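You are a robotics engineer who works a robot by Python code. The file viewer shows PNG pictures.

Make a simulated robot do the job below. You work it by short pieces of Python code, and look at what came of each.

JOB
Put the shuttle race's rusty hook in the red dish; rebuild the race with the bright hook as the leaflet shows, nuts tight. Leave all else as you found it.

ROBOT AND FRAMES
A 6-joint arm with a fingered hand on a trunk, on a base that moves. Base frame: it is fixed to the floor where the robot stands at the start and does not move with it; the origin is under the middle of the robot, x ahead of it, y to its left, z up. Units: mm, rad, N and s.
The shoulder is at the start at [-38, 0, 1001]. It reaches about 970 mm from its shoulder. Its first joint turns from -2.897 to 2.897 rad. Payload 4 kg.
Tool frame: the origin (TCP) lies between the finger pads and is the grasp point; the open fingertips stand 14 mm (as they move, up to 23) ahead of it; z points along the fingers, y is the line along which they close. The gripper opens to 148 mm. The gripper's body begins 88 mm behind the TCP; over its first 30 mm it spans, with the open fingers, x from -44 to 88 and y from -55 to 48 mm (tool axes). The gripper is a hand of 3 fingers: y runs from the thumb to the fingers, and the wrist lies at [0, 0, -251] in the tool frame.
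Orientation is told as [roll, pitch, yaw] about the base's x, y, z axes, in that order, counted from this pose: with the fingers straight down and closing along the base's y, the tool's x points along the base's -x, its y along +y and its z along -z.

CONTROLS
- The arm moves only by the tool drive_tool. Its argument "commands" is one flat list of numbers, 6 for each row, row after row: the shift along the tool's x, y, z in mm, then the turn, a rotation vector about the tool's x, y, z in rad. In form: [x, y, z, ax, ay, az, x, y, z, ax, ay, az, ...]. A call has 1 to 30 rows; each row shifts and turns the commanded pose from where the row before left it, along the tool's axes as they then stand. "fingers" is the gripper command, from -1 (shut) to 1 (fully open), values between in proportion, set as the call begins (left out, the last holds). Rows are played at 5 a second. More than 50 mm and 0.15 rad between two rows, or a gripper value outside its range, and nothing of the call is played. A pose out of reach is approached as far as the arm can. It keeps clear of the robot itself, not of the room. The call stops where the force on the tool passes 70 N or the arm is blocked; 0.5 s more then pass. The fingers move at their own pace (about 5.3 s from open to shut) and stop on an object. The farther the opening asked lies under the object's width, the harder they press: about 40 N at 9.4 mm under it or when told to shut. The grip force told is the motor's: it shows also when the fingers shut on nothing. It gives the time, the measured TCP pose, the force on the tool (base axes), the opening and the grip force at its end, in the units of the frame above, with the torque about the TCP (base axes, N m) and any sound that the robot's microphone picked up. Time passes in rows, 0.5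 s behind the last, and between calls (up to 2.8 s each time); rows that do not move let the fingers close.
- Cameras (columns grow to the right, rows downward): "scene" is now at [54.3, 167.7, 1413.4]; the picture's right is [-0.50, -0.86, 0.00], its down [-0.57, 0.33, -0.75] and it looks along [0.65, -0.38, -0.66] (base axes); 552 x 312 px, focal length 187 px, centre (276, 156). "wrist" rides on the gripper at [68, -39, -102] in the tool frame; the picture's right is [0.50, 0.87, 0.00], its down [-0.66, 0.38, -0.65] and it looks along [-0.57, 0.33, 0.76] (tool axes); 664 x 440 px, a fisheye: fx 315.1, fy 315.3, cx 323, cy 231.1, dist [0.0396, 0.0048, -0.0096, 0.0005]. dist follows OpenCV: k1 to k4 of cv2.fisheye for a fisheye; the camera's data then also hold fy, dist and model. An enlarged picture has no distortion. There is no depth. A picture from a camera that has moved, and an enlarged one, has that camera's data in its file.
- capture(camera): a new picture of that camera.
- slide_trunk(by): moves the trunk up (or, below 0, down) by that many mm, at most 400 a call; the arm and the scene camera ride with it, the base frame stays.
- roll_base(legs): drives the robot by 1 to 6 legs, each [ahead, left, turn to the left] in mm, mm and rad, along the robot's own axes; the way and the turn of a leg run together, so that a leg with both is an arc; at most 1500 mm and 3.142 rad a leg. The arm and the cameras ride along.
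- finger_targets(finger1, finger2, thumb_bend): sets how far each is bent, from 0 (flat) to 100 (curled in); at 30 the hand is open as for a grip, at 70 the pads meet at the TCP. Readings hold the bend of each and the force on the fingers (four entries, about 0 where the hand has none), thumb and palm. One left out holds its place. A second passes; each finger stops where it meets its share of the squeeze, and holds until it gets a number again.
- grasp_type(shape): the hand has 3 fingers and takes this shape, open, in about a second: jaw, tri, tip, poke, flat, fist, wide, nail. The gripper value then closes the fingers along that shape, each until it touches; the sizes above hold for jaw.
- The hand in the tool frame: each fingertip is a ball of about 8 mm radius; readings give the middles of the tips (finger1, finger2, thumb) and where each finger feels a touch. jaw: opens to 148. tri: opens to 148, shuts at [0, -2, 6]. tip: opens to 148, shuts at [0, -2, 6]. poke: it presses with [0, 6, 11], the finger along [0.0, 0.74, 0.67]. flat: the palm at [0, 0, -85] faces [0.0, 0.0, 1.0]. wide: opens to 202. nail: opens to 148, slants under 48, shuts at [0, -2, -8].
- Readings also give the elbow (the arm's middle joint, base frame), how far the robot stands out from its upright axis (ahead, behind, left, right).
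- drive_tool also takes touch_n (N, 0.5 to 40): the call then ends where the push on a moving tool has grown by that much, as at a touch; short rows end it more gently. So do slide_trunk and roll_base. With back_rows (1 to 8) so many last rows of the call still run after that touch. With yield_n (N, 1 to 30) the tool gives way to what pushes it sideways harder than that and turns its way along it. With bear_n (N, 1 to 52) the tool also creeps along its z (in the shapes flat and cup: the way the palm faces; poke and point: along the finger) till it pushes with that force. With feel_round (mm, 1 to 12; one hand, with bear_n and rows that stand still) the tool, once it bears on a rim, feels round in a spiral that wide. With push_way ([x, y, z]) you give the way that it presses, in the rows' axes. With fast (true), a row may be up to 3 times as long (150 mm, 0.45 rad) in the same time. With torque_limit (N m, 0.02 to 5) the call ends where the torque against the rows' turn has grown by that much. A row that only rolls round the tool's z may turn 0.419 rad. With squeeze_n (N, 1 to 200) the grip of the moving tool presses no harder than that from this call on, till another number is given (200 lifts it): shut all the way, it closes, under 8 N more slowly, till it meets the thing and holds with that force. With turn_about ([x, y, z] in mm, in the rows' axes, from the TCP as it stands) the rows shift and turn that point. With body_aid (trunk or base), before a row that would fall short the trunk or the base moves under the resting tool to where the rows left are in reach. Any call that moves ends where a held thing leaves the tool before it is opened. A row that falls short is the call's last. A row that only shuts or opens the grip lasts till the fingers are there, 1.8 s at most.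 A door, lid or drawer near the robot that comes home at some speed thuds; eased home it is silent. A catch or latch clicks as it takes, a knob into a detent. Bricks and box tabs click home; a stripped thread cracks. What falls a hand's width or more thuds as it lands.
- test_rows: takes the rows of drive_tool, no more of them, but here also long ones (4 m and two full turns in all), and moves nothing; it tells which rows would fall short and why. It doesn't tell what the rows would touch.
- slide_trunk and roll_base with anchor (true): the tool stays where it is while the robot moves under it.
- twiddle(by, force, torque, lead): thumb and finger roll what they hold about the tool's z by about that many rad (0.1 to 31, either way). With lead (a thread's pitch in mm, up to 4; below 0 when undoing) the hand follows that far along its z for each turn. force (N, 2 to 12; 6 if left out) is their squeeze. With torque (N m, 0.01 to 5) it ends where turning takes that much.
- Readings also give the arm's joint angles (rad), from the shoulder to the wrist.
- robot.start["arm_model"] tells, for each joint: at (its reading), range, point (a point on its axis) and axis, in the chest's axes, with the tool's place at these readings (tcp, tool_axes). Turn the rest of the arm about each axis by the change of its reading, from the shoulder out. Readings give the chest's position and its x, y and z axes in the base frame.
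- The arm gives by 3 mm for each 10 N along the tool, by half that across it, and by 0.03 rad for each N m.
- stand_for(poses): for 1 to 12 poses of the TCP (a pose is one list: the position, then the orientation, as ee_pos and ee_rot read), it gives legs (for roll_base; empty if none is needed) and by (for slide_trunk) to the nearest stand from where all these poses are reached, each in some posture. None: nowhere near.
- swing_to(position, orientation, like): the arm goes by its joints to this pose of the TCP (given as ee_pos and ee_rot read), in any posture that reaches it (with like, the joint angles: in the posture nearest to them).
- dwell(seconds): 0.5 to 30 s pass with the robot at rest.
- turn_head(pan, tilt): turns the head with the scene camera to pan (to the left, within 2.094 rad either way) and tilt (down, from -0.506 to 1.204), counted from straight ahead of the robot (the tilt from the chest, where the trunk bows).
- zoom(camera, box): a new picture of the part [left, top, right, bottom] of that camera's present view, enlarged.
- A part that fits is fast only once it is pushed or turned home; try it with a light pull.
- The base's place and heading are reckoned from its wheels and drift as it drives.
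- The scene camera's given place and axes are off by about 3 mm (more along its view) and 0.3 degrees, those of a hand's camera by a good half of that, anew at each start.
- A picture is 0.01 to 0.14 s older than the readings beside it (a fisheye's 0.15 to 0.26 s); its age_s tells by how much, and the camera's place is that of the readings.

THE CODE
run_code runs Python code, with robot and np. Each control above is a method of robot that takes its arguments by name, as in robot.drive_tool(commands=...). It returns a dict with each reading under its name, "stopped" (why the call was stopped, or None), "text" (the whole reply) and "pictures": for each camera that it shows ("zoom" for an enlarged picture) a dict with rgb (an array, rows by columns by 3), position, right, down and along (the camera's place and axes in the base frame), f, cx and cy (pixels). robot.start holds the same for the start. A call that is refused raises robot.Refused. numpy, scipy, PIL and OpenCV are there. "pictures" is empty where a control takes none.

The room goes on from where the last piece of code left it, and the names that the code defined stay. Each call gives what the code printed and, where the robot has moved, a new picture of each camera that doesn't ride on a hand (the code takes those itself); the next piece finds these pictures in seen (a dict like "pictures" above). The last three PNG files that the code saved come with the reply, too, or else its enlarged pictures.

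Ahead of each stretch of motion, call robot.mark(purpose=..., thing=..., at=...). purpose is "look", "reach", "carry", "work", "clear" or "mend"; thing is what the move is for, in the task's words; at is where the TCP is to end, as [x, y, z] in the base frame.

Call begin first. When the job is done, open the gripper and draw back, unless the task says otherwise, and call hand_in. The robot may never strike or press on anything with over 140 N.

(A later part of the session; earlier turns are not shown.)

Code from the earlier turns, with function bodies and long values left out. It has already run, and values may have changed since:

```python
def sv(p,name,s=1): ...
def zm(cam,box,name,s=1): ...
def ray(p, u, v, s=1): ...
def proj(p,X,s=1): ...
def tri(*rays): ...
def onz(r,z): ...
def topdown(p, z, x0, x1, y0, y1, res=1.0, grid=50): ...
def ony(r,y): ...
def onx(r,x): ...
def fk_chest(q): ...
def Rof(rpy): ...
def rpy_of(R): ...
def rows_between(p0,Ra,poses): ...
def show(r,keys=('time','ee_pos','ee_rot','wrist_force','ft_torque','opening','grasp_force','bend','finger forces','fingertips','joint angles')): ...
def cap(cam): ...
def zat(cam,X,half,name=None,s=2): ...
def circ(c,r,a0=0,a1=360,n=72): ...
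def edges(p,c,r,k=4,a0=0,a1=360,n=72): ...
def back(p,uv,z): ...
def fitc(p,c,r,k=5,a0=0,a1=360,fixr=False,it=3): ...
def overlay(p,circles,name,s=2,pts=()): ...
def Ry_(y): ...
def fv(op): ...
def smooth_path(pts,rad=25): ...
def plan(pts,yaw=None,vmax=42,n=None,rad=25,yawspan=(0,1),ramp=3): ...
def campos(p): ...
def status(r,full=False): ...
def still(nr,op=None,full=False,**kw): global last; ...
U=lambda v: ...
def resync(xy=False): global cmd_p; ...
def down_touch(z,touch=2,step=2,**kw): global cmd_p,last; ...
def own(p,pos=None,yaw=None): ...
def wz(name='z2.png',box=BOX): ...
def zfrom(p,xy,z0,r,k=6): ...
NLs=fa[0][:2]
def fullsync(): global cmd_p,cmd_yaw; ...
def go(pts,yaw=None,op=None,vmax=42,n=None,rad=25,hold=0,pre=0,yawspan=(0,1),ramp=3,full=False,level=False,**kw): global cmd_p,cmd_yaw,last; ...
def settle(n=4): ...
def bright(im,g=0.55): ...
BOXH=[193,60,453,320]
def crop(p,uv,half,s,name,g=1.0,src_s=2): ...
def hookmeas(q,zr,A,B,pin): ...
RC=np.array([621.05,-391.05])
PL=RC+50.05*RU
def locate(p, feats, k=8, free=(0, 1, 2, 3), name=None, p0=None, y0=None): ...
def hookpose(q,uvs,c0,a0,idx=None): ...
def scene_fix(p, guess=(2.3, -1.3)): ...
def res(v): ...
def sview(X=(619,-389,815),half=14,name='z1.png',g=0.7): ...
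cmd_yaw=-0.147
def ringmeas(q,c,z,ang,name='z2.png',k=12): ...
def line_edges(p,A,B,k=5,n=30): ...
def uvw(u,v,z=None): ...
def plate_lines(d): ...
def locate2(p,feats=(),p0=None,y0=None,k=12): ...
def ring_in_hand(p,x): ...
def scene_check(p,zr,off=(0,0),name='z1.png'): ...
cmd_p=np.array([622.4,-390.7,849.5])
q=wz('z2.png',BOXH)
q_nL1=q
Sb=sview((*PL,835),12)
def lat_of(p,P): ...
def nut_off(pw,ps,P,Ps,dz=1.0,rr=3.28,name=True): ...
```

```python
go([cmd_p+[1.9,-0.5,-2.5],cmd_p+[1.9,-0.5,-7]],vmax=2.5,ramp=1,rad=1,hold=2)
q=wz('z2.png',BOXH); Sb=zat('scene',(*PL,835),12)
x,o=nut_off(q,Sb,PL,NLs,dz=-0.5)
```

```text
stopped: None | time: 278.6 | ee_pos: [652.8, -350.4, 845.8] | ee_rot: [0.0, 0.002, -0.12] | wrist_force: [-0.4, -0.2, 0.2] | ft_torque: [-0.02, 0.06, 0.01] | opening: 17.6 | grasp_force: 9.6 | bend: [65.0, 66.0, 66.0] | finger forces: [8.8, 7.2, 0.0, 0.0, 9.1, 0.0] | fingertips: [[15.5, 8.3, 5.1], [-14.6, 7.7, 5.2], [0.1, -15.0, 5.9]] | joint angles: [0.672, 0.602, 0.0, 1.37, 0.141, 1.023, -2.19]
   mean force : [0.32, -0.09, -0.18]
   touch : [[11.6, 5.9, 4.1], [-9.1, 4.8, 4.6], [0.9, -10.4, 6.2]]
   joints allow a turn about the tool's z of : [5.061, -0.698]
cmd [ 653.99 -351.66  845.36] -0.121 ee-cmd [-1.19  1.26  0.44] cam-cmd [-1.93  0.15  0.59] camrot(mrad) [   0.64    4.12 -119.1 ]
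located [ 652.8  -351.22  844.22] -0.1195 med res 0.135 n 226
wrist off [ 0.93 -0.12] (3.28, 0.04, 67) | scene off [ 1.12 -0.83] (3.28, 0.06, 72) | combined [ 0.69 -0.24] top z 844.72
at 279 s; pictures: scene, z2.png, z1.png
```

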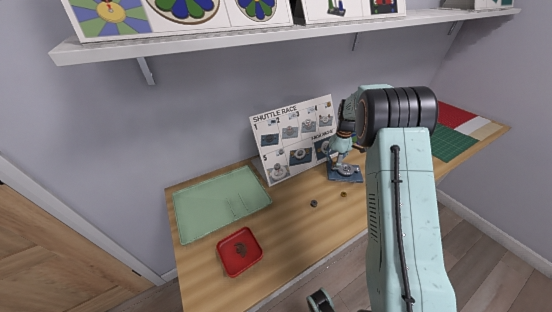

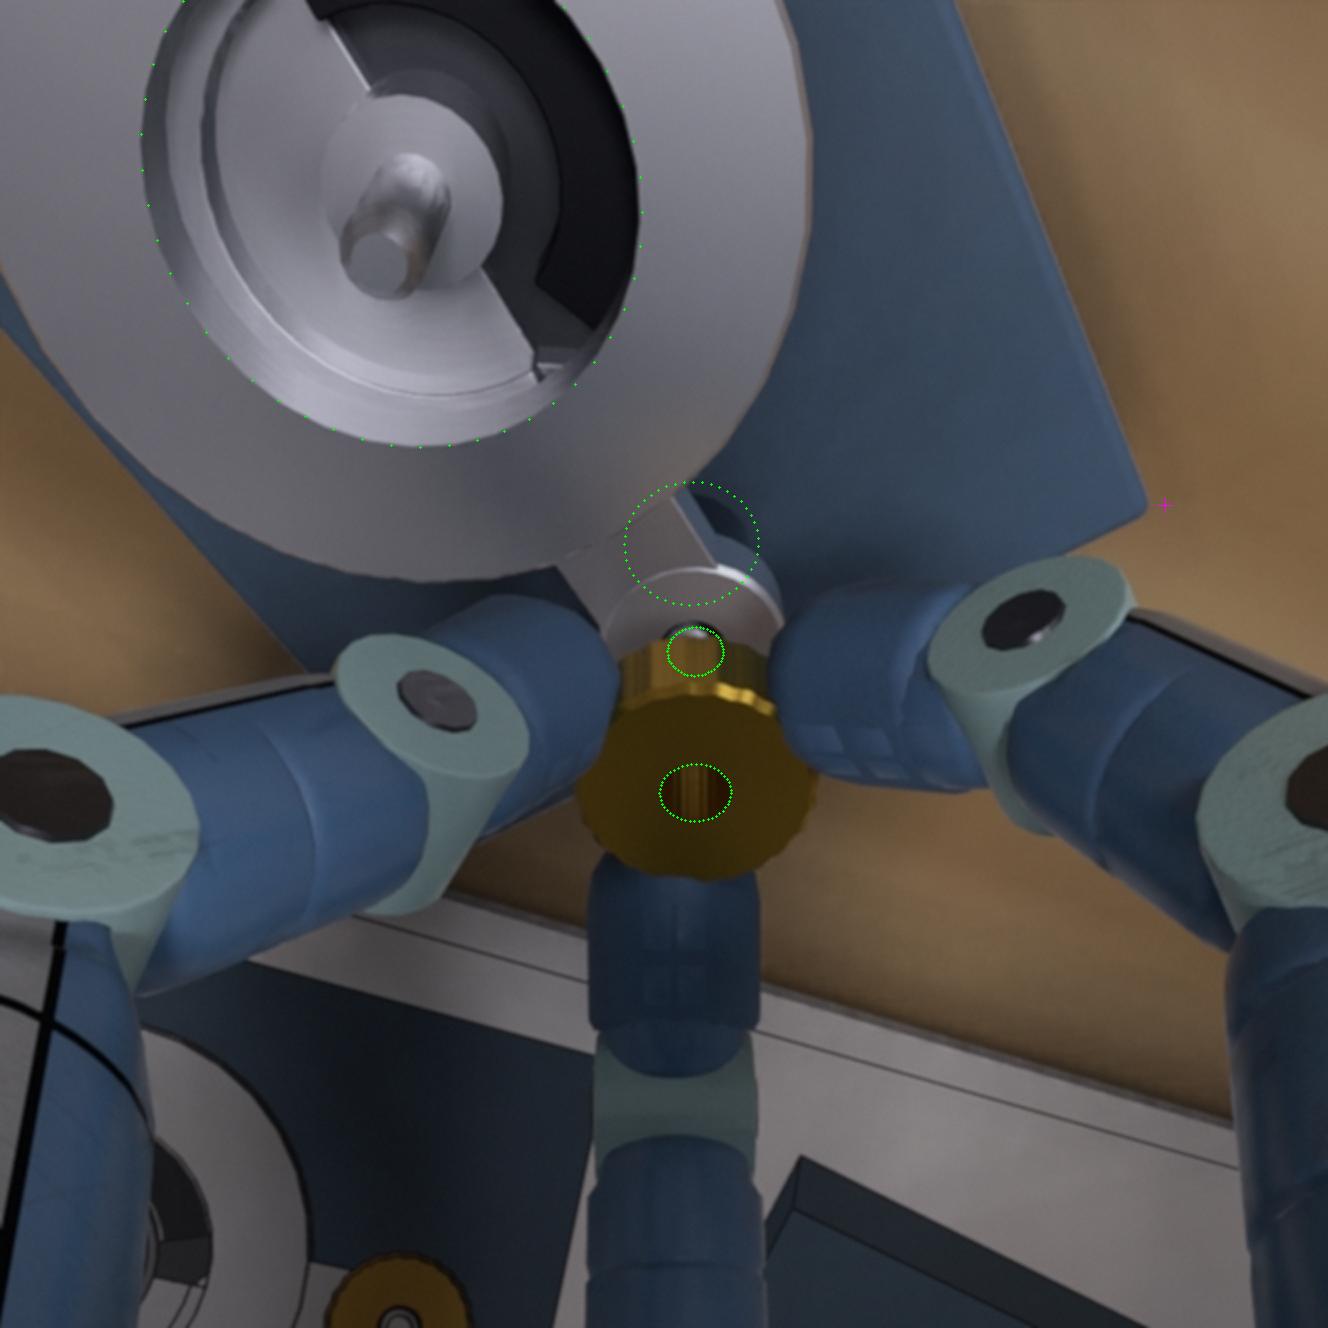

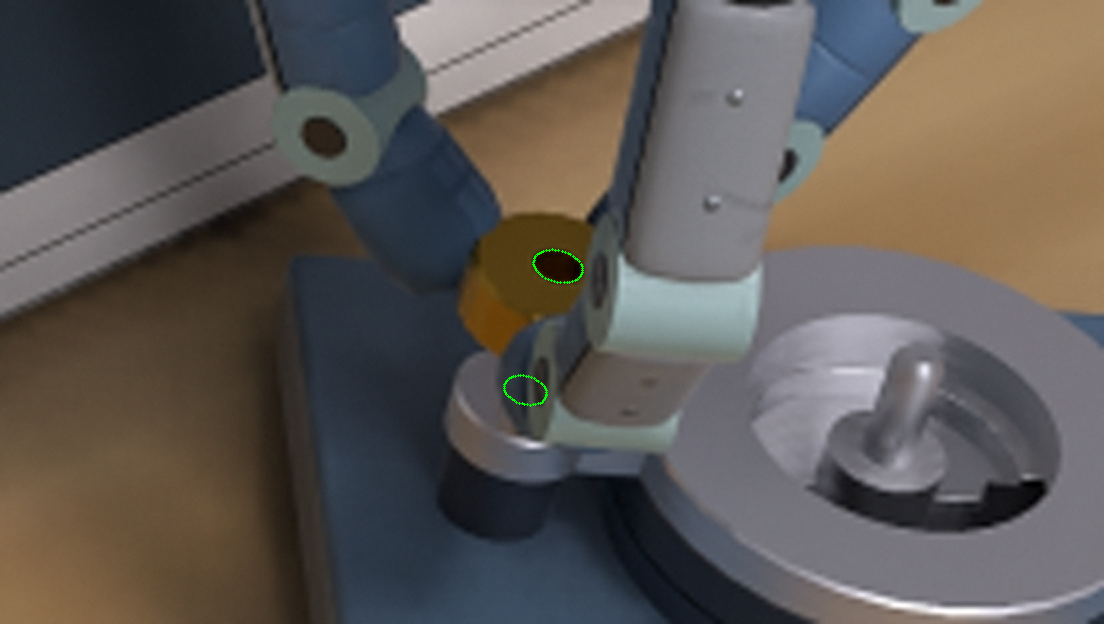

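```python
go([cmd_p+[-0.3,0,-1.0],cmd_p+[-0.3,0,-9.5]],vmax=1.1,ramp=1,rad=0.3,touch_n=3)
resync()
q=wz('z2.png',BOXH); Sb=zat('scene',(*PL,835),12)
x,o=nut_off(q,Sb,PL,NLs,dz=-0.5)
print(zfrom(Sb,NLs,x[2]+0.5,3.28,k=6))
```

```text
stopped: stopped in row 9: the force on the tool changed by as much as was asked; the commanded pose now lies on the row's line, as far along as the tool got | time: 280.8 | ee_pos: [652.0, -352.1, 838.9] | ee_rot: [0.0, 0.003, -0.12] | wrist_force: [-1.1, -1.3, -1.0] | ft_torque: [-0.03, -0.03, -0.04] | opening: 18.3 | grasp_force: 10.3 | bend: [65.0, 66.0, 66.0] | finger forces: [9.8, 6.9, 0.0, 0.1, 10.7, 0.0] | fingertips: [[15.5, 8.3, 5.1], [-14.6, 7.7, 5.2], [0.1, -15.0, 5.9]] | joint angles: [0.672, 0.611, 0.0, 1.377, 0.141, 1.007, -2.19]
   touch : [[11.5, 6.3, 6.3], [-9.4, 5.5, 4.5], [0.9, -10.7, 6.4]]
   joints allow a turn about the tool's z of : [5.061, -0.698]
   stopped in row 9 : the force on the tool changed by as much as was asked; the commanded pose now lies on the row's line, as far along as the tool got
cmd [ 653.69 -351.66  835.86] -0.121 ee-cmd [-1.69 -0.44  3.04] cam-cmd [-2.32  2.06  4.22] camrot(mrad) [   1.75    4.12 -119.15]
located [ 655.05 -353.87  838.13] -0.1949 med res 0.037 n 179
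wrist off [ 3.3  -2.76] (3.23, 0.03, 72) | scene off [ 3.69 -3.28] (4.7, 0.09, 18) | combined [ 3.31 -2.76] top z 838.63
(array([ 649.43, -348.76,  838.34]), 3.29)
at 281 s; pictures: scene, z2.png, z1.png
```

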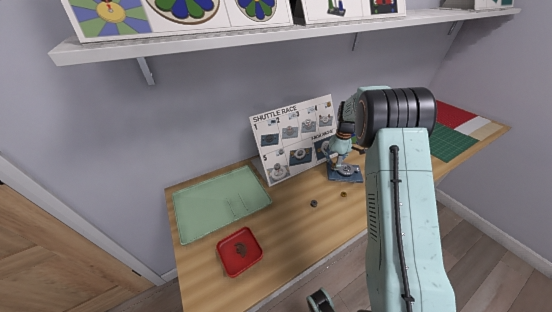

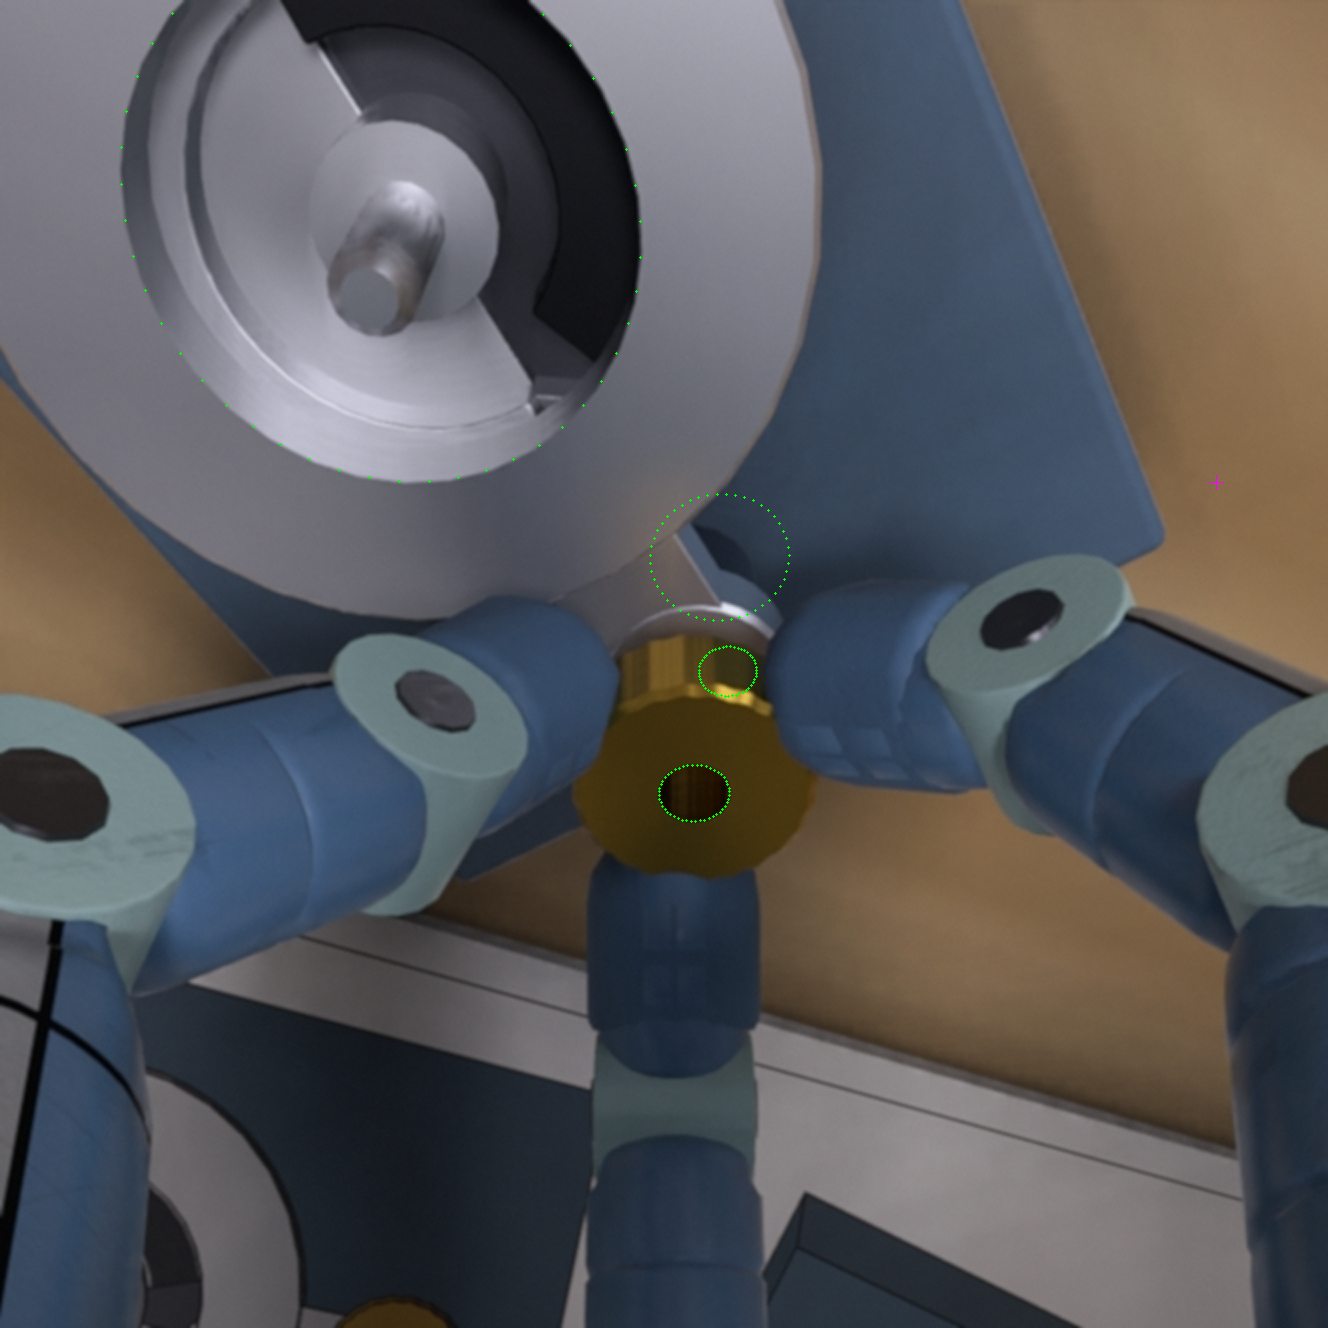

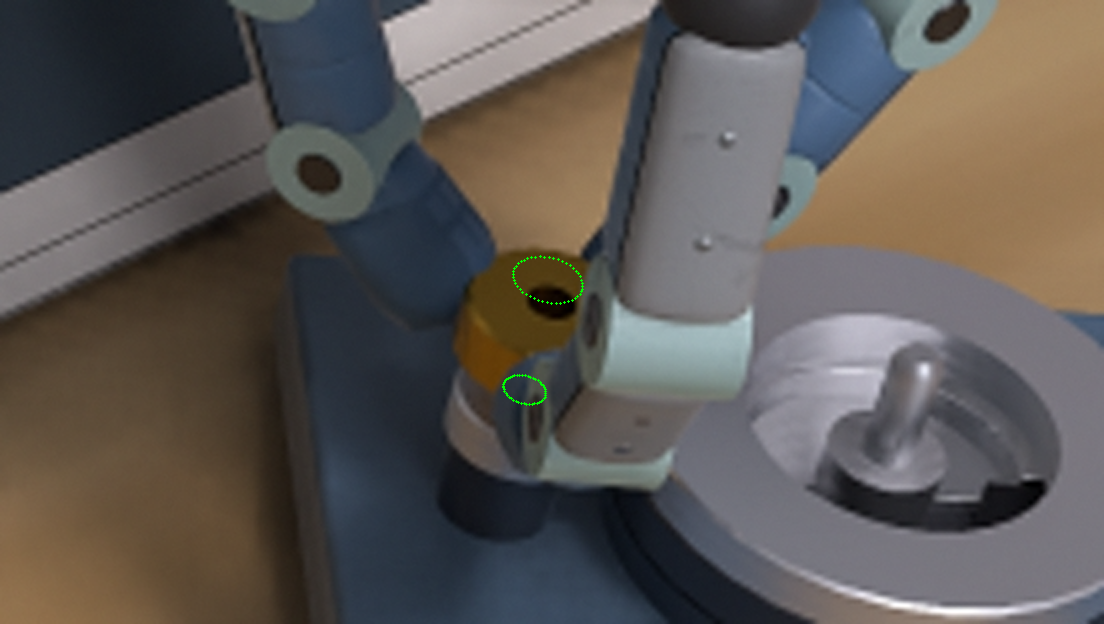

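```python
robot.mark(purpose='work',thing='left nut',at=[PL[0],PL[1],837])
ecc=[1.6,0.8,0]
try:
    last=robot.drive_tool(commands=[0,0,0,0,0,0.15]*2+[0,0,0,0,0,0.3]*14,turn_about=ecc,bear_n=2.5,torque_limit=0.15)
except robot.Refused as e:
    print('refused',e)
    last=robot.drive_tool(commands=[0,0,0,0,0,0.149]*30,turn_about=ecc,bear_n=2.5,torque_limit=0.15)
status(last,True); fullsync()
q=wz('z2.png',BOXH); Sb=sview((*PL,835),12)
print(zfrom(Sb,NLs,837.7,3.28,k=5))
```

```text
time: 284.5
ee_pos: [651.2, -348.8, 836.4]
ee_rot: [0.0, -0.004, 1.666]
wrist_force: [2.4, -0.7, 1.9]
ft_torque: [0.05, 0.01, 0.01]
opening: 17.4
grasp_force: 10.1
shape: tip
bend: [65.0, 66.0, 66.0]
finger forces: [10.3, 6.3, 0.1, 0.0, 11.5, 0.0]
fingertips: [[15.5, 8.3, 5.1], [-13.7, 8.0, 6.0], [0.1, -15.0, 5.9]]
touch: [[11.9, 6.3, 5.7], [-8.8, 5.8, 6.6], [1.4, -10.4, 5.2]]
joint angles: [0.67, 0.607, 0.0, 1.386, 0.15, 1.002, 2.304]
elbow: [419.9, -144.1, 1248.3]
joints allow a turn about the tool's z of: [0.698, -5.236]
trunk travel left (down, up): [-151.0, 166.0]
robot x, y, heading: [214.2, 7.8, 0.005]
stands out: [506.0, 316.0, 362.0, 447.0]
chest position: [145.7, 9.1, 1007.2]
chest axes: [[0.9806, -0.0007, -0.1959], [0.0007, 1.0, 0.0], [0.1959, -0.0001, 0.9806]]
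head pan, tilt: [-0.529, 0.724]
cmd [ 653.69 -351.66  839.49] -0.121 ee-cmd [-2.49  2.86 -3.09] cam-cmd [-2.69  4.44 -1.26] camrot(mrad) [   1.61   -5.37 1664.57]
sync [ 652.2  -348.31  837.32] 1.6632829890636682
(array([ 649.33, -348.83,  838.28]), 2.33)
at 285 s; pictures: scene, z2.png, z1.png
```

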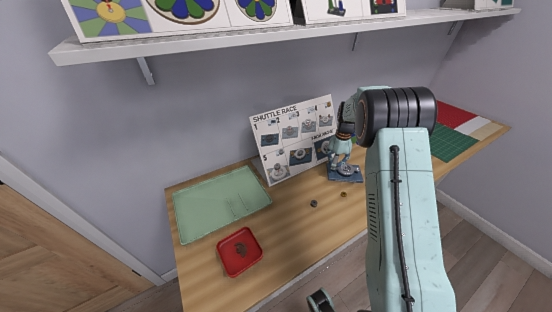

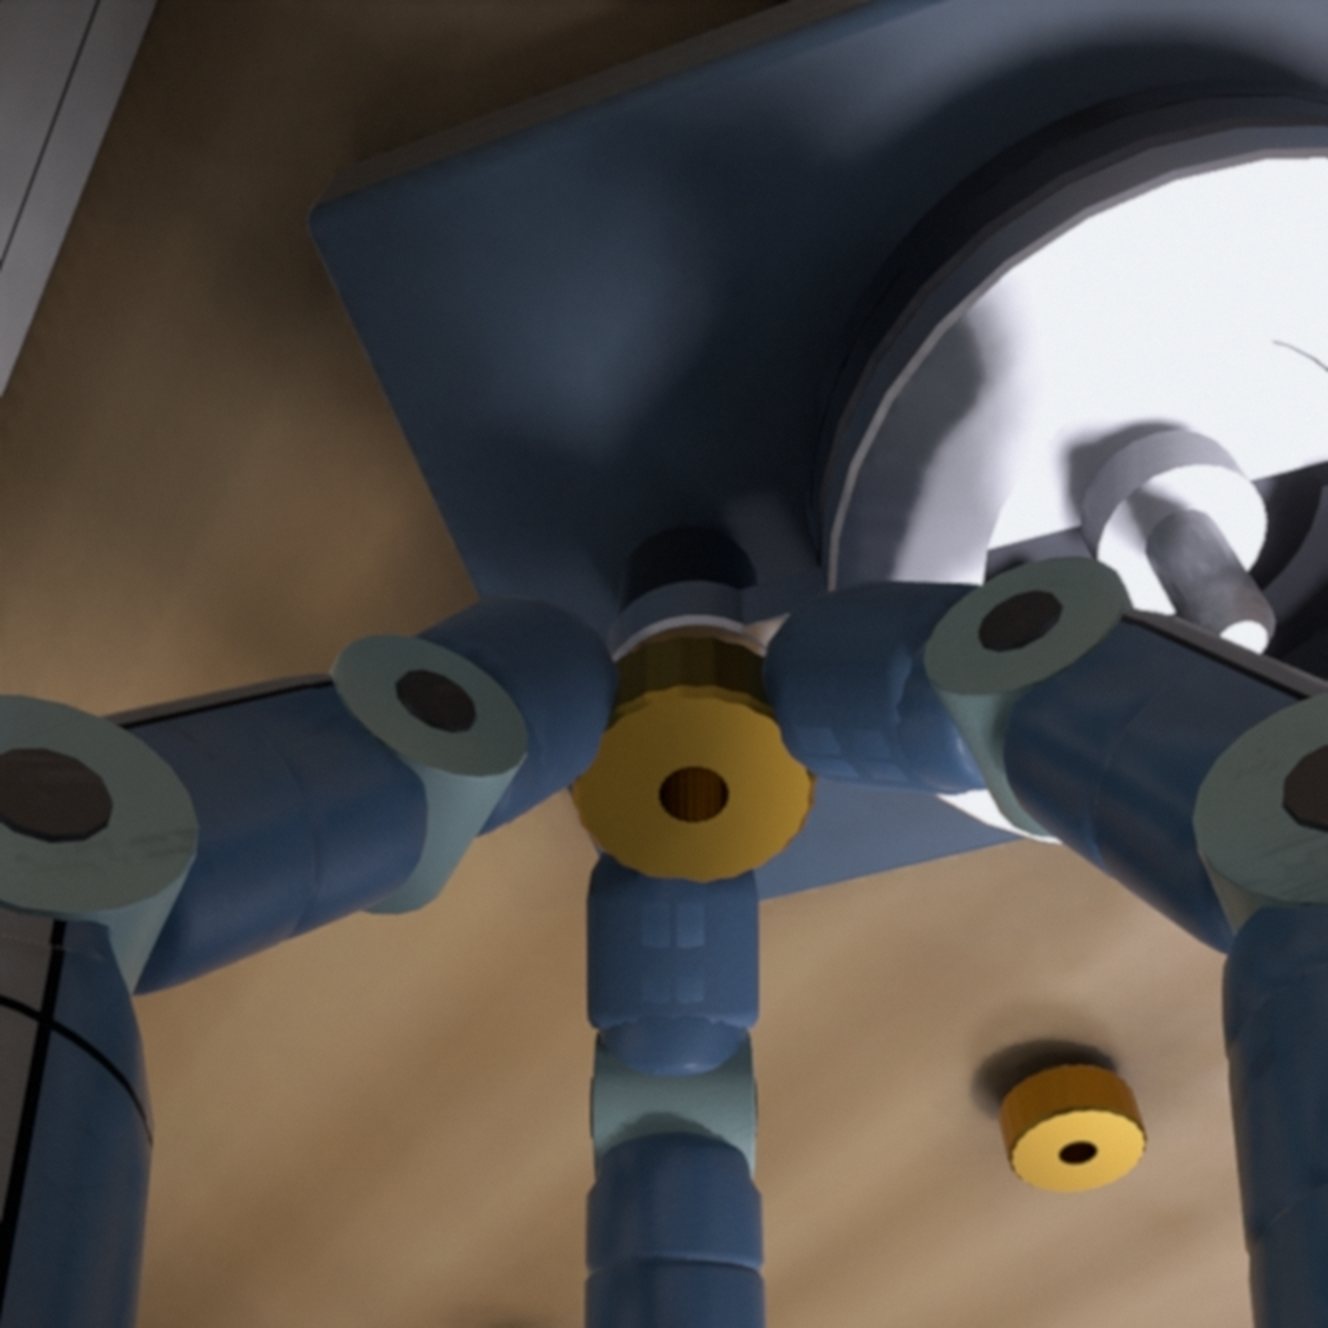

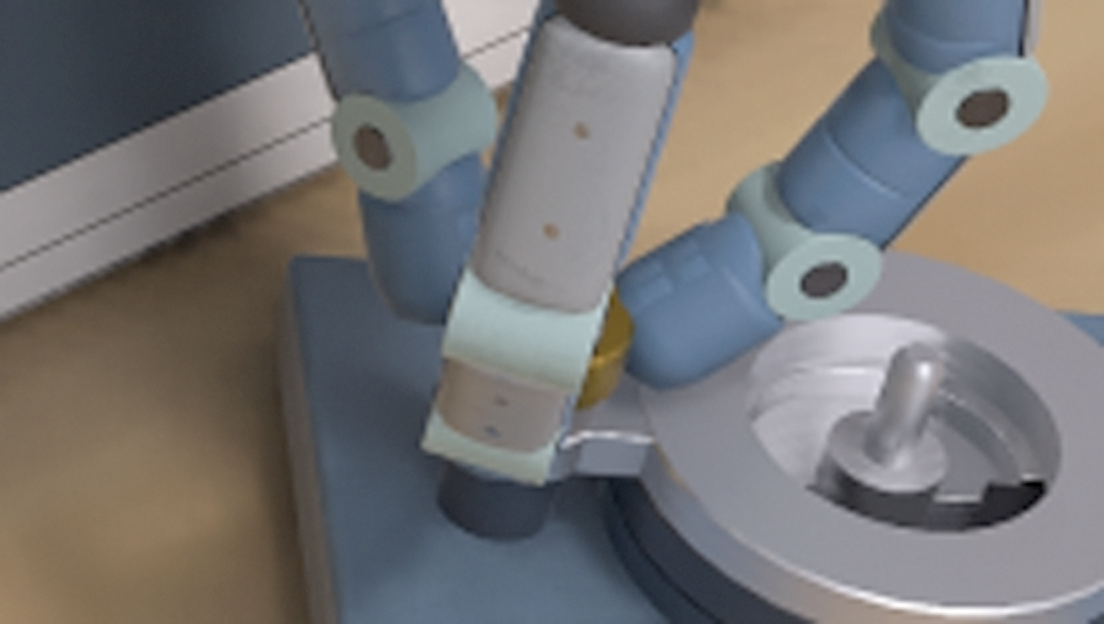

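```python
def rolls(total,step=0.4):
    n=int(np.ceil(abs(total)/step))+1
    w=np.ones(n); 
    if n>2: w[0]=w[-1]=0.5
    return [float(v) for a in total*w/w.sum() for v in (0,0,0,0,0,a)]
def swing_back(total,shift=(0,0,0),op=28):
    global last
    last=robot.drive_tool(commands=[0.]*6+[*map(float,shift),0,0,-0.1]+rolls(total+0.1),fingers=fv(op)); status(last); fullsync()
def nut_look(P,Ps,zg):
    q=wz('z2.png',BOXH); f=fitc(q,[*cmd_p[:2],zg],3.28,k=10); overlay(q,[f[:2]],'z2.png')
    S=sview((*P,835),12); zz=zfrom(S,Ps,zg,3.28,k=5)
    d=Ry_(cmd_yaw).T@(f[0]-cmd_p); print('nut in tool frame',d,f[1:],'| scene',zz)
    return d,zz[0][2]
swing_back(-5.0,(1.5,0.8,-1.3))
d,zn=nut_look(PL,NLs,837.6)
```

```text
stopped: None | time: 288.8 | ee_pos: [651.1, -348.1, 839.1] | ee_rot: [0.0, 0.0, 0.388] | wrist_force: [0.0, -0.7, 0.4] | ft_torque: [0.0, -0.02, 0.0] | opening: 27.1 | grasp_force: 0.0 | bend: [63.0, 63.0, 63.0] | finger forces: [0.0, 0.0, 0.1, 0.1, 0.0, 0.0] | fingertips: [[18.3, 10.9, 6.0], [-19.1, 10.9, 5.6], [0.0, -22.1, 5.1]] | joint angles: [0.672, 0.604, 0.0, 1.389, 0.145, 0.998, -2.702]
   joints allow a turn about the tool's z of : [5.585, -0.175]
cmd [ 652.2  -348.31  837.32] 1.663 ee-cmd [-1.1   0.21  1.78] cam-cmd [-2.6  -2.04  1.43] camrot(mrad) [  1.5    0.17 389.38]
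sync [ 651.45 -349.53  838.92] 0.38669239843823777
nut in tool frame [-0.82 -0.39  1.32] (3.29, 0.0, 72) | scene (array([ 649.42, -348.77,  837.63]), 3.31)
at 289 s; pictures: scene, z2.png, z1.png
```

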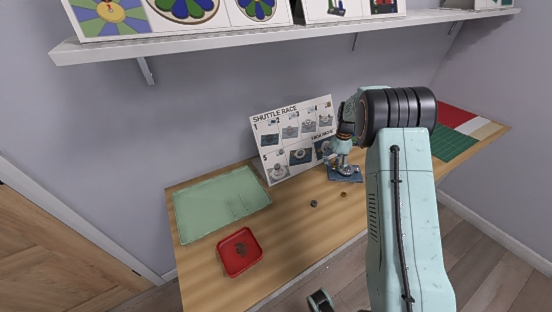

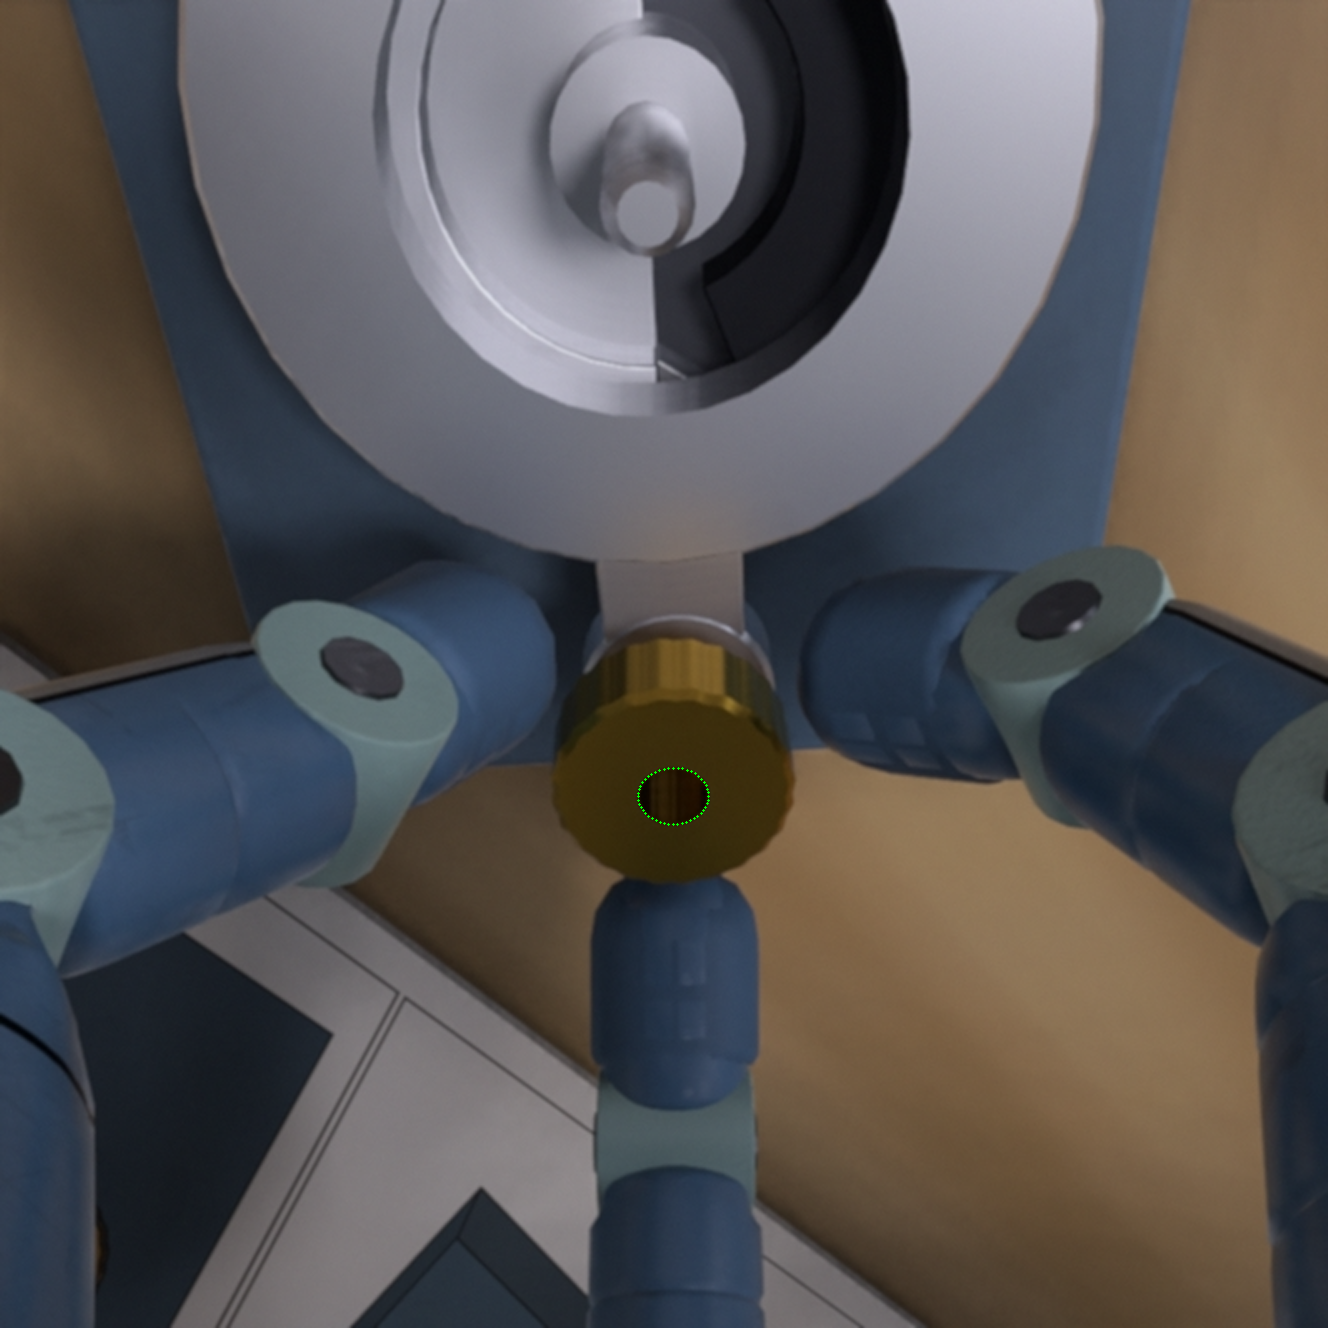

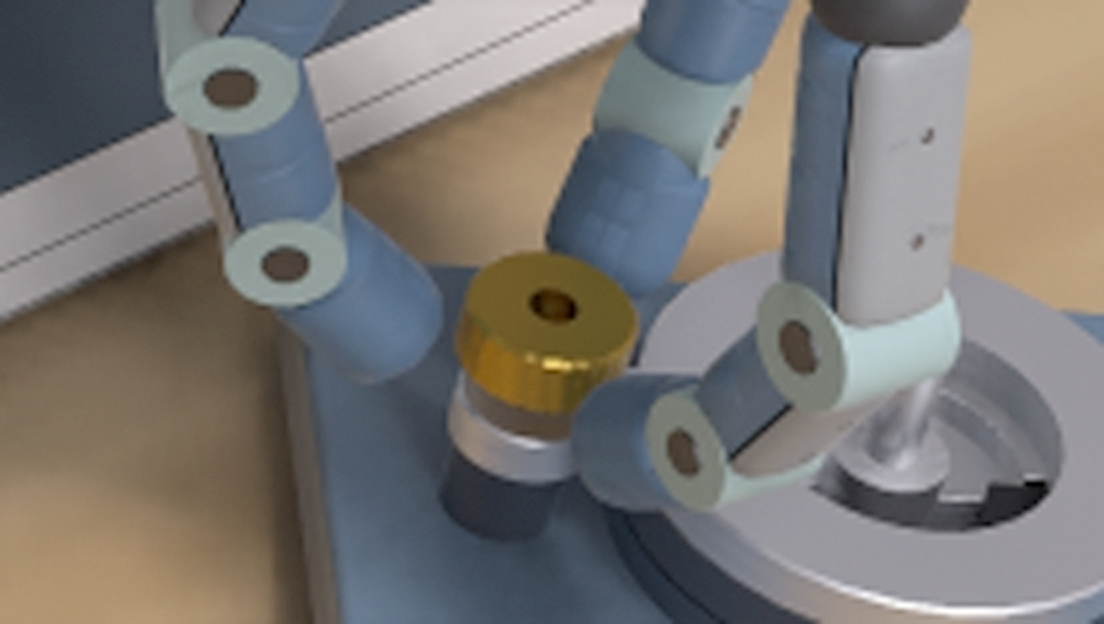

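```python
def stroke(total,d=(0,0,0),sq=10,tl=0.15,step=0.4,nclose=2):
    global last
    last=robot.drive_tool(commands=[float(d[0]),float(d[1]),float(d[2]),0,0,0]+[0.]*6*nclose,fingers=-1,squeeze_n=sq); show(last,('time','opening','grasp_force','finger forces','wrist_force','touch'))
    last=robot.drive_tool(commands=rolls(total,step),bear_n=1.5,torque_limit=tl); status(last); fullsync()
for i in range(2):
    stroke(5.4,(0.6*d[0],0.6*d[1],0))
    if last['stopped']: break
    swing_back(-5.4,(0,0,-0.7))
    d,zn=nut_look(PL,NLs,zn-0.86)
```

```text
stopped: None | time: 290.1 | opening: 18.4 | grasp_force: 7.0 | finger forces: [6.3, 4.8, 0.0, 0.1, 7.3, 0.1] | wrist_force: [-0.2, -0.7, -0.4] | touch: [[9.4, 6.2, 5.8], [-9.6, 5.0, 5.1], [1.8, -10.7, 5.2]]
stopped: None | time: 293.6 | ee_pos: [651.0, -350.0, 837.3] | ee_rot: [0.0, -0.001, 1.263] | wrist_force: [-0.1, 0.2, 2.4] | ft_torque: [0.0, 0.0, 0.02] | opening: 18.9 | grasp_force: 9.8 | bend: [66.0, 66.0, 65.0] | finger forces: [9.3, 8.7, 0.0, 0.1, 11.0, 0.0] | fingertips: [[13.7, 7.9, 5.7], [-14.3, 7.6, 4.6], [0.0, -17.1, 6.3]] | joint angles: [0.672, 0.609, 0.0, 1.389, 0.148, 0.997, 2.707]
   touch : [[9.5, 5.2, 5.5], [-10.5, 5.0, 4.8], [0.6, -11.0, 5.4]]
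   joints allow a turn about the tool's z of : [0.175, -5.585]
cmd [ 651.45 -349.53  838.92] 0.387 ee-cmd [-0.45 -0.47 -1.62] cam-cmd [-1.17 -0.3  -2.59] camrot(mrad) [  -0.76   -0.98 1260.33]
sync [ 651.74 -350.21  836.82] 1.2596656218346776
stopped: None | time: 298.0 | ee_pos: [651.5, -349.6, 837.5] | ee_rot: [0.004, 0.001, 0.384] | wrist_force: [0.1, -0.8, -1.0] | ft_torque: [0.03, 0.01, 0.01] | opening: 27.7 | grasp_force: 0.0 | bend: [63.0, 63.0, 63.0] | finger forces: [0.0, 0.0, 0.0, 0.1, 0.0, 0.0] | fingertips: [[18.4, 10.9, 6.0], [-18.8, 10.4, 5.9], [0.9, -20.5, 6.1]] | joint angles: [0.67, 0.609, 0.0, 1.386, 0.145, 1.0, -2.697]
   joints allow a turn about the tool's z of : [5.585, -0.175]
cmd [ 651.74 -350.21  836.82] 1.26 ee-cmd [-0.24  0.61  0.68] cam-cmd [-0.56  2.09  0.44] camrot(mrad) [  3.38   1.   382.5 ]
sync [ 652.44 -349.16  837.38] 0.38125058883039636
nut in tool frame [-0.21 -0.17  0.61] (3.28, 0.0, 72) | scene (array([ 649.53, -348.68,  836.82]), 3.31)
stopped: None | time: 299.3 | opening: 18.4 | grasp_force: 7.2 | finger forces: [6.1, 5.6, 0.0, 0.0, 6.8, 0.1] | wrist_force: [-0.2, -1.8, 0.7] | touch: [[9.9, 6.7, 5.2], [-9.0, 6.0, 5.9], [-0.2, -10.8, 6.2]]
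stopped: None | time: 302.8 | ee_pos: [651.1, -348.5, 835.4] | ee_rot: [0.0, -0.004, 1.26] | wrist_force: [0.7, 1.1, 3.0] | ft_torque: [0.0, -0.02, 0.02] | opening: 18.1 | grasp_force: 9.1 | bend: [65.0, 66.0, 65.0] | finger forces: [10.8, 7.6, 0.0, 0.1, 7.4, 0.1] | fingertips: [[15.1, 8.9, 6.5], [-13.6, 8.2, 5.0], [0.0, -16.1, 6.3]] | joint angles: [0.672, 0.611, 0.0, 1.388, 0.15, 0.995, 2.709]
   touch : [[10.7, 7.0, 7.1], [-8.4, 6.2, 5.2], [0.2, -10.1, 6.4]]
   joints allow a turn about the tool's z of : [0.175, -5.585]
cmd [ 652.44 -349.16  837.38] 0.381 ee-cmd [-1.34  0.66 -1.98] cam-cmd [-1.51  0.17 -2.22] camrot(mrad) [   1.03   -3.29 1257.21]
sync [ 652.11 -349.05  835.28] 1.2566030116640425
stopped: None | time: 307.3 | ee_pos: [650.6, -349.7, 833.2] | ee_rot: [0.006, 0.002, 0.381] | wrist_force: [0.0, -0.1, 0.1] | ft_torque: [0.01, -0.01, 0.0] | opening: 27.2 | grasp_force: 0.0 | bend: [62.0, 62.0, 62.0] | finger forces: [0.0, 0.0, 0.1, 0.0, 0.0, 0.0] | fingertips: [[18.8, 10.7, 6.3], [-19.2, 11.5, 5.5], [0.6, -23.0, 5.7]] | joint angles: [0.67, 0.614, 0.0, 1.384, 0.147, 1.0, -2.695]
   joints allow a turn about the tool's z of : [5.585, -0.175]
cmd [ 652.11 -349.05  835.28] 1.257 ee-cmd [-1.51 -0.65 -2.08] cam-cmd [-0.72 -0.3  -1.17] camrot(mrad) [  5.16   1.28 380.84]
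sync [ 652.1  -349.82  833.65] 0.37891793336531115
nut in tool frame [ 0.9   0.17 -2.3 ] (3.26, 0.03, 71) | scene (array([ 649.47, -348.73,  836.02]), 3.28)
at 307 s; pictures: scene, z2.png, z1.png
```

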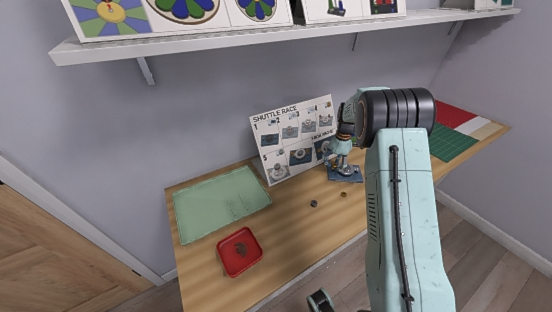

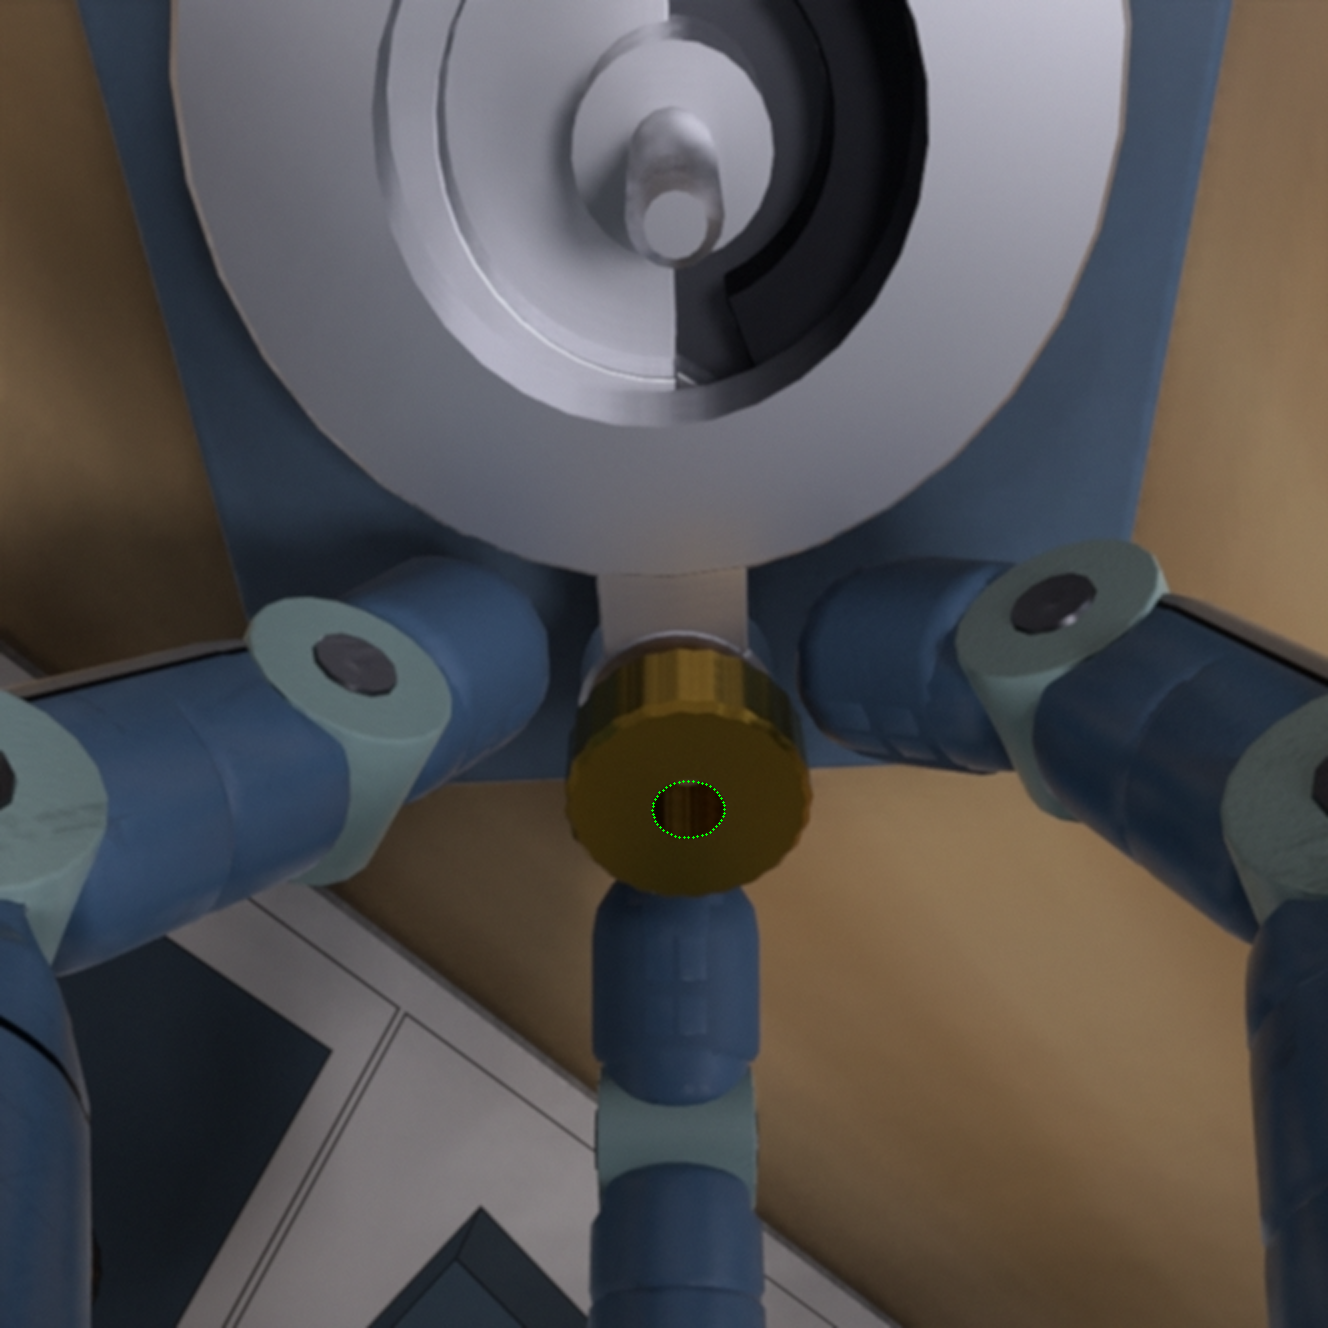

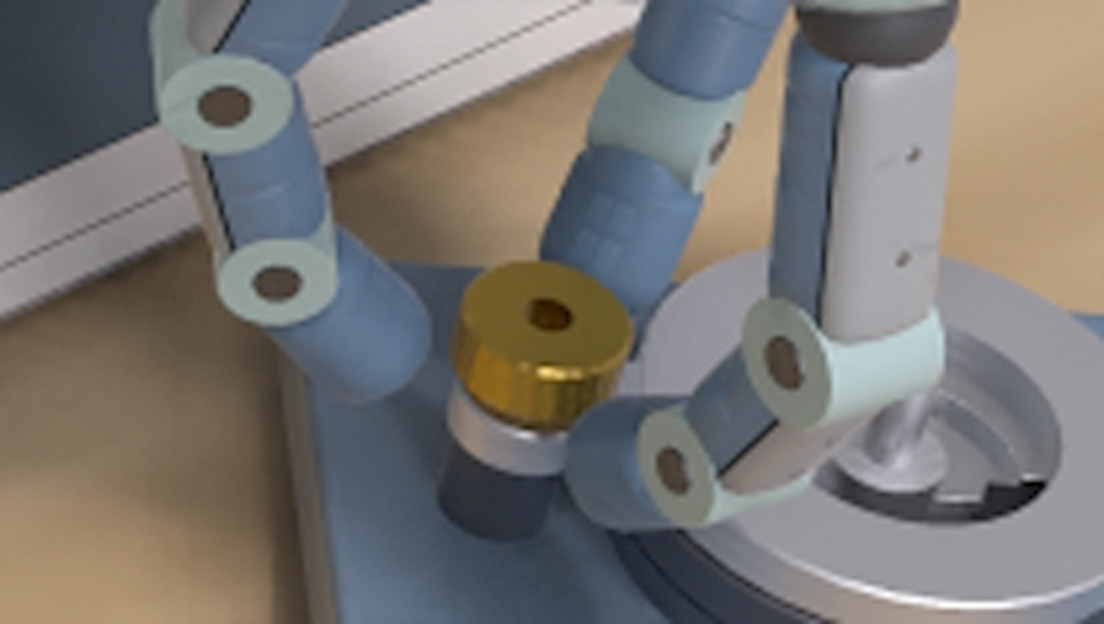

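```python
last=robot.drive_tool(commands=[0.6,0.1,-4.0,0,0,0]+[0.]*6); status(last)
last=robot.drive_tool(commands=[0.]*6*3,fingers=-1,squeeze_n=20); status(last); fullsync()
y0=last['joint angles'][6]
last=robot.drive_tool(commands=[0,0,0.3,0,0,0.14]+[0,0,0,0,0,0.36]*8+[0,0,0.016,0,0,0.11]*21,torque_limit=0.2); status(last,True); fullsync()
print('turned',last['joint angles'][6]-y0)
q=wz('z2.png',BOXH); Sb=sview((*PL,835),12); print(zfrom(Sb,NLs,835.3,3.28,k=4))
```

```text
stopped: None | time: 308.0 | ee_pos: [651.1, -348.8, 838.3] | ee_rot: [0.006, 0.004, 0.38] | wrist_force: [0.3, 0.7, -0.2] | ft_torque: [-0.04, 0.01, -0.01] | opening: 26.1 | grasp_force: 0.1 | bend: [62.0, 62.0, 63.0] | finger forces: [0.0, 0.0, 0.0, 0.0, 0.0, 0.0] | fingertips: [[18.8, 10.7, 6.3], [-19.2, 11.5, 5.5], [-0.1, -22.0, 6.2]] | joint angles: [0.672, 0.607, 0.0, 1.382, 0.145, 1.009, -2.693]
   joints allow a turn about the tool's z of : [5.585, -0.175]
cmd [ 652.1  -349.82  833.65] 0.379 ee-cmd [-1.    1.02  4.65] cam-cmd [-1.28  0.87  5.89] camrot(mrad) [  5.74   4.16 382.01]
stopped: None | time: 309.6 | ee_pos: [651.4, -350.0, 838.9] | ee_rot: [0.006, 0.004, 0.381] | wrist_force: [1.1, 0.4, 0.4] | ft_torque: [0.02, 0.01, 0.01] | opening: 16.4 | grasp_force: 13.7 | bend: [65.0, 66.0, 65.0] | finger forces: [14.8, 14.0, 0.0, 0.1, 15.1, 0.1] | fingertips: [[13.9, 8.7, 6.0], [-13.6, 7.7, 6.5], [0.6, -15.6, 6.2]] | joint angles: [0.67, 0.609, 0.0, 1.382, 0.145, 1.007, -2.693]
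   mean force : [0.65, -0.24, 0.05]
   touch : [[10.6, 6.1, 5.4], [-8.4, 4.9, 5.8], [0.6, -10.2, 6.2]]
   joints allow a turn about the tool's z of : [5.585, -0.175]
cmd [ 652.1  -349.82  833.65] 0.379 ee-cmd [-0.7  -0.18  5.25] cam-cmd [0.16 0.1  4.05] camrot(mrad) [  4.44   3.96 380.88]
sync [ 652.93 -350.16  838.3 ] 0.3789411996818375
time: 317.2
ee_pos: [649.2, -350.7, 837.2]
ee_rot: [0.002, 0.001, 1.348]
wrist_force: [-1.3, -1.5, 0.5]
ft_torque: [0.01, 0.01, 0.21]
opening: 16.1
grasp_force: 20.0
shape: tip
bend: [67.0, 65.0, 65.0]
finger forces: [15.8, 23.2, 0.0, 0.1, 22.1, 0.0]
fingertips: [[11.7, 9.1, 5.3], [-15.8, 8.0, 6.6], [0.0, -16.3, 6.1]]
touch: [[6.8, 5.2, 5.0], [-11.3, 4.6, 5.4], [-0.5, -11.9, 5.5]]
joint angles: [0.675, 0.606, 0.0, 1.391, 0.145, 0.998, 2.618]
elbow: [418.3, -144.9, 1246.7]
joints allow a turn about the tool's z of: [0.349, -5.585]
trunk travel left (down, up): [-151.0, 166.0]
robot x, y, heading: [214.2, 7.9, 0.005]
stands out: [499.0, 316.0, 362.0, 462.0]
chest position: [145.5, 8.8, 1007.3]
chest axes: [[0.9807, -0.0006, -0.1957], [0.0007, 1.0, 0.0003], [0.1957, -0.0004, 0.9807]]
head pan, tilt: [-0.529, 0.724]
stopped in row 30: the torque grew by the amount asked; the commanded pose is now the measured one
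cmd [ 652.93 -350.16  838.3 ] 0.379 ee-cmd [-3.73 -0.54 -1.1 ] cam-cmd [-3.02 -0.11 -0.57] camrot(mrad) [   0.11   -0.42 1347.22]
sync [ 650.65 -350.79  837.47] 1.3456078208490194
turned 5.311
(array([ 649.54, -348.68,  835.16]), 3.36)
at 317 s; pictures: scene, z2.png, z1.png
```

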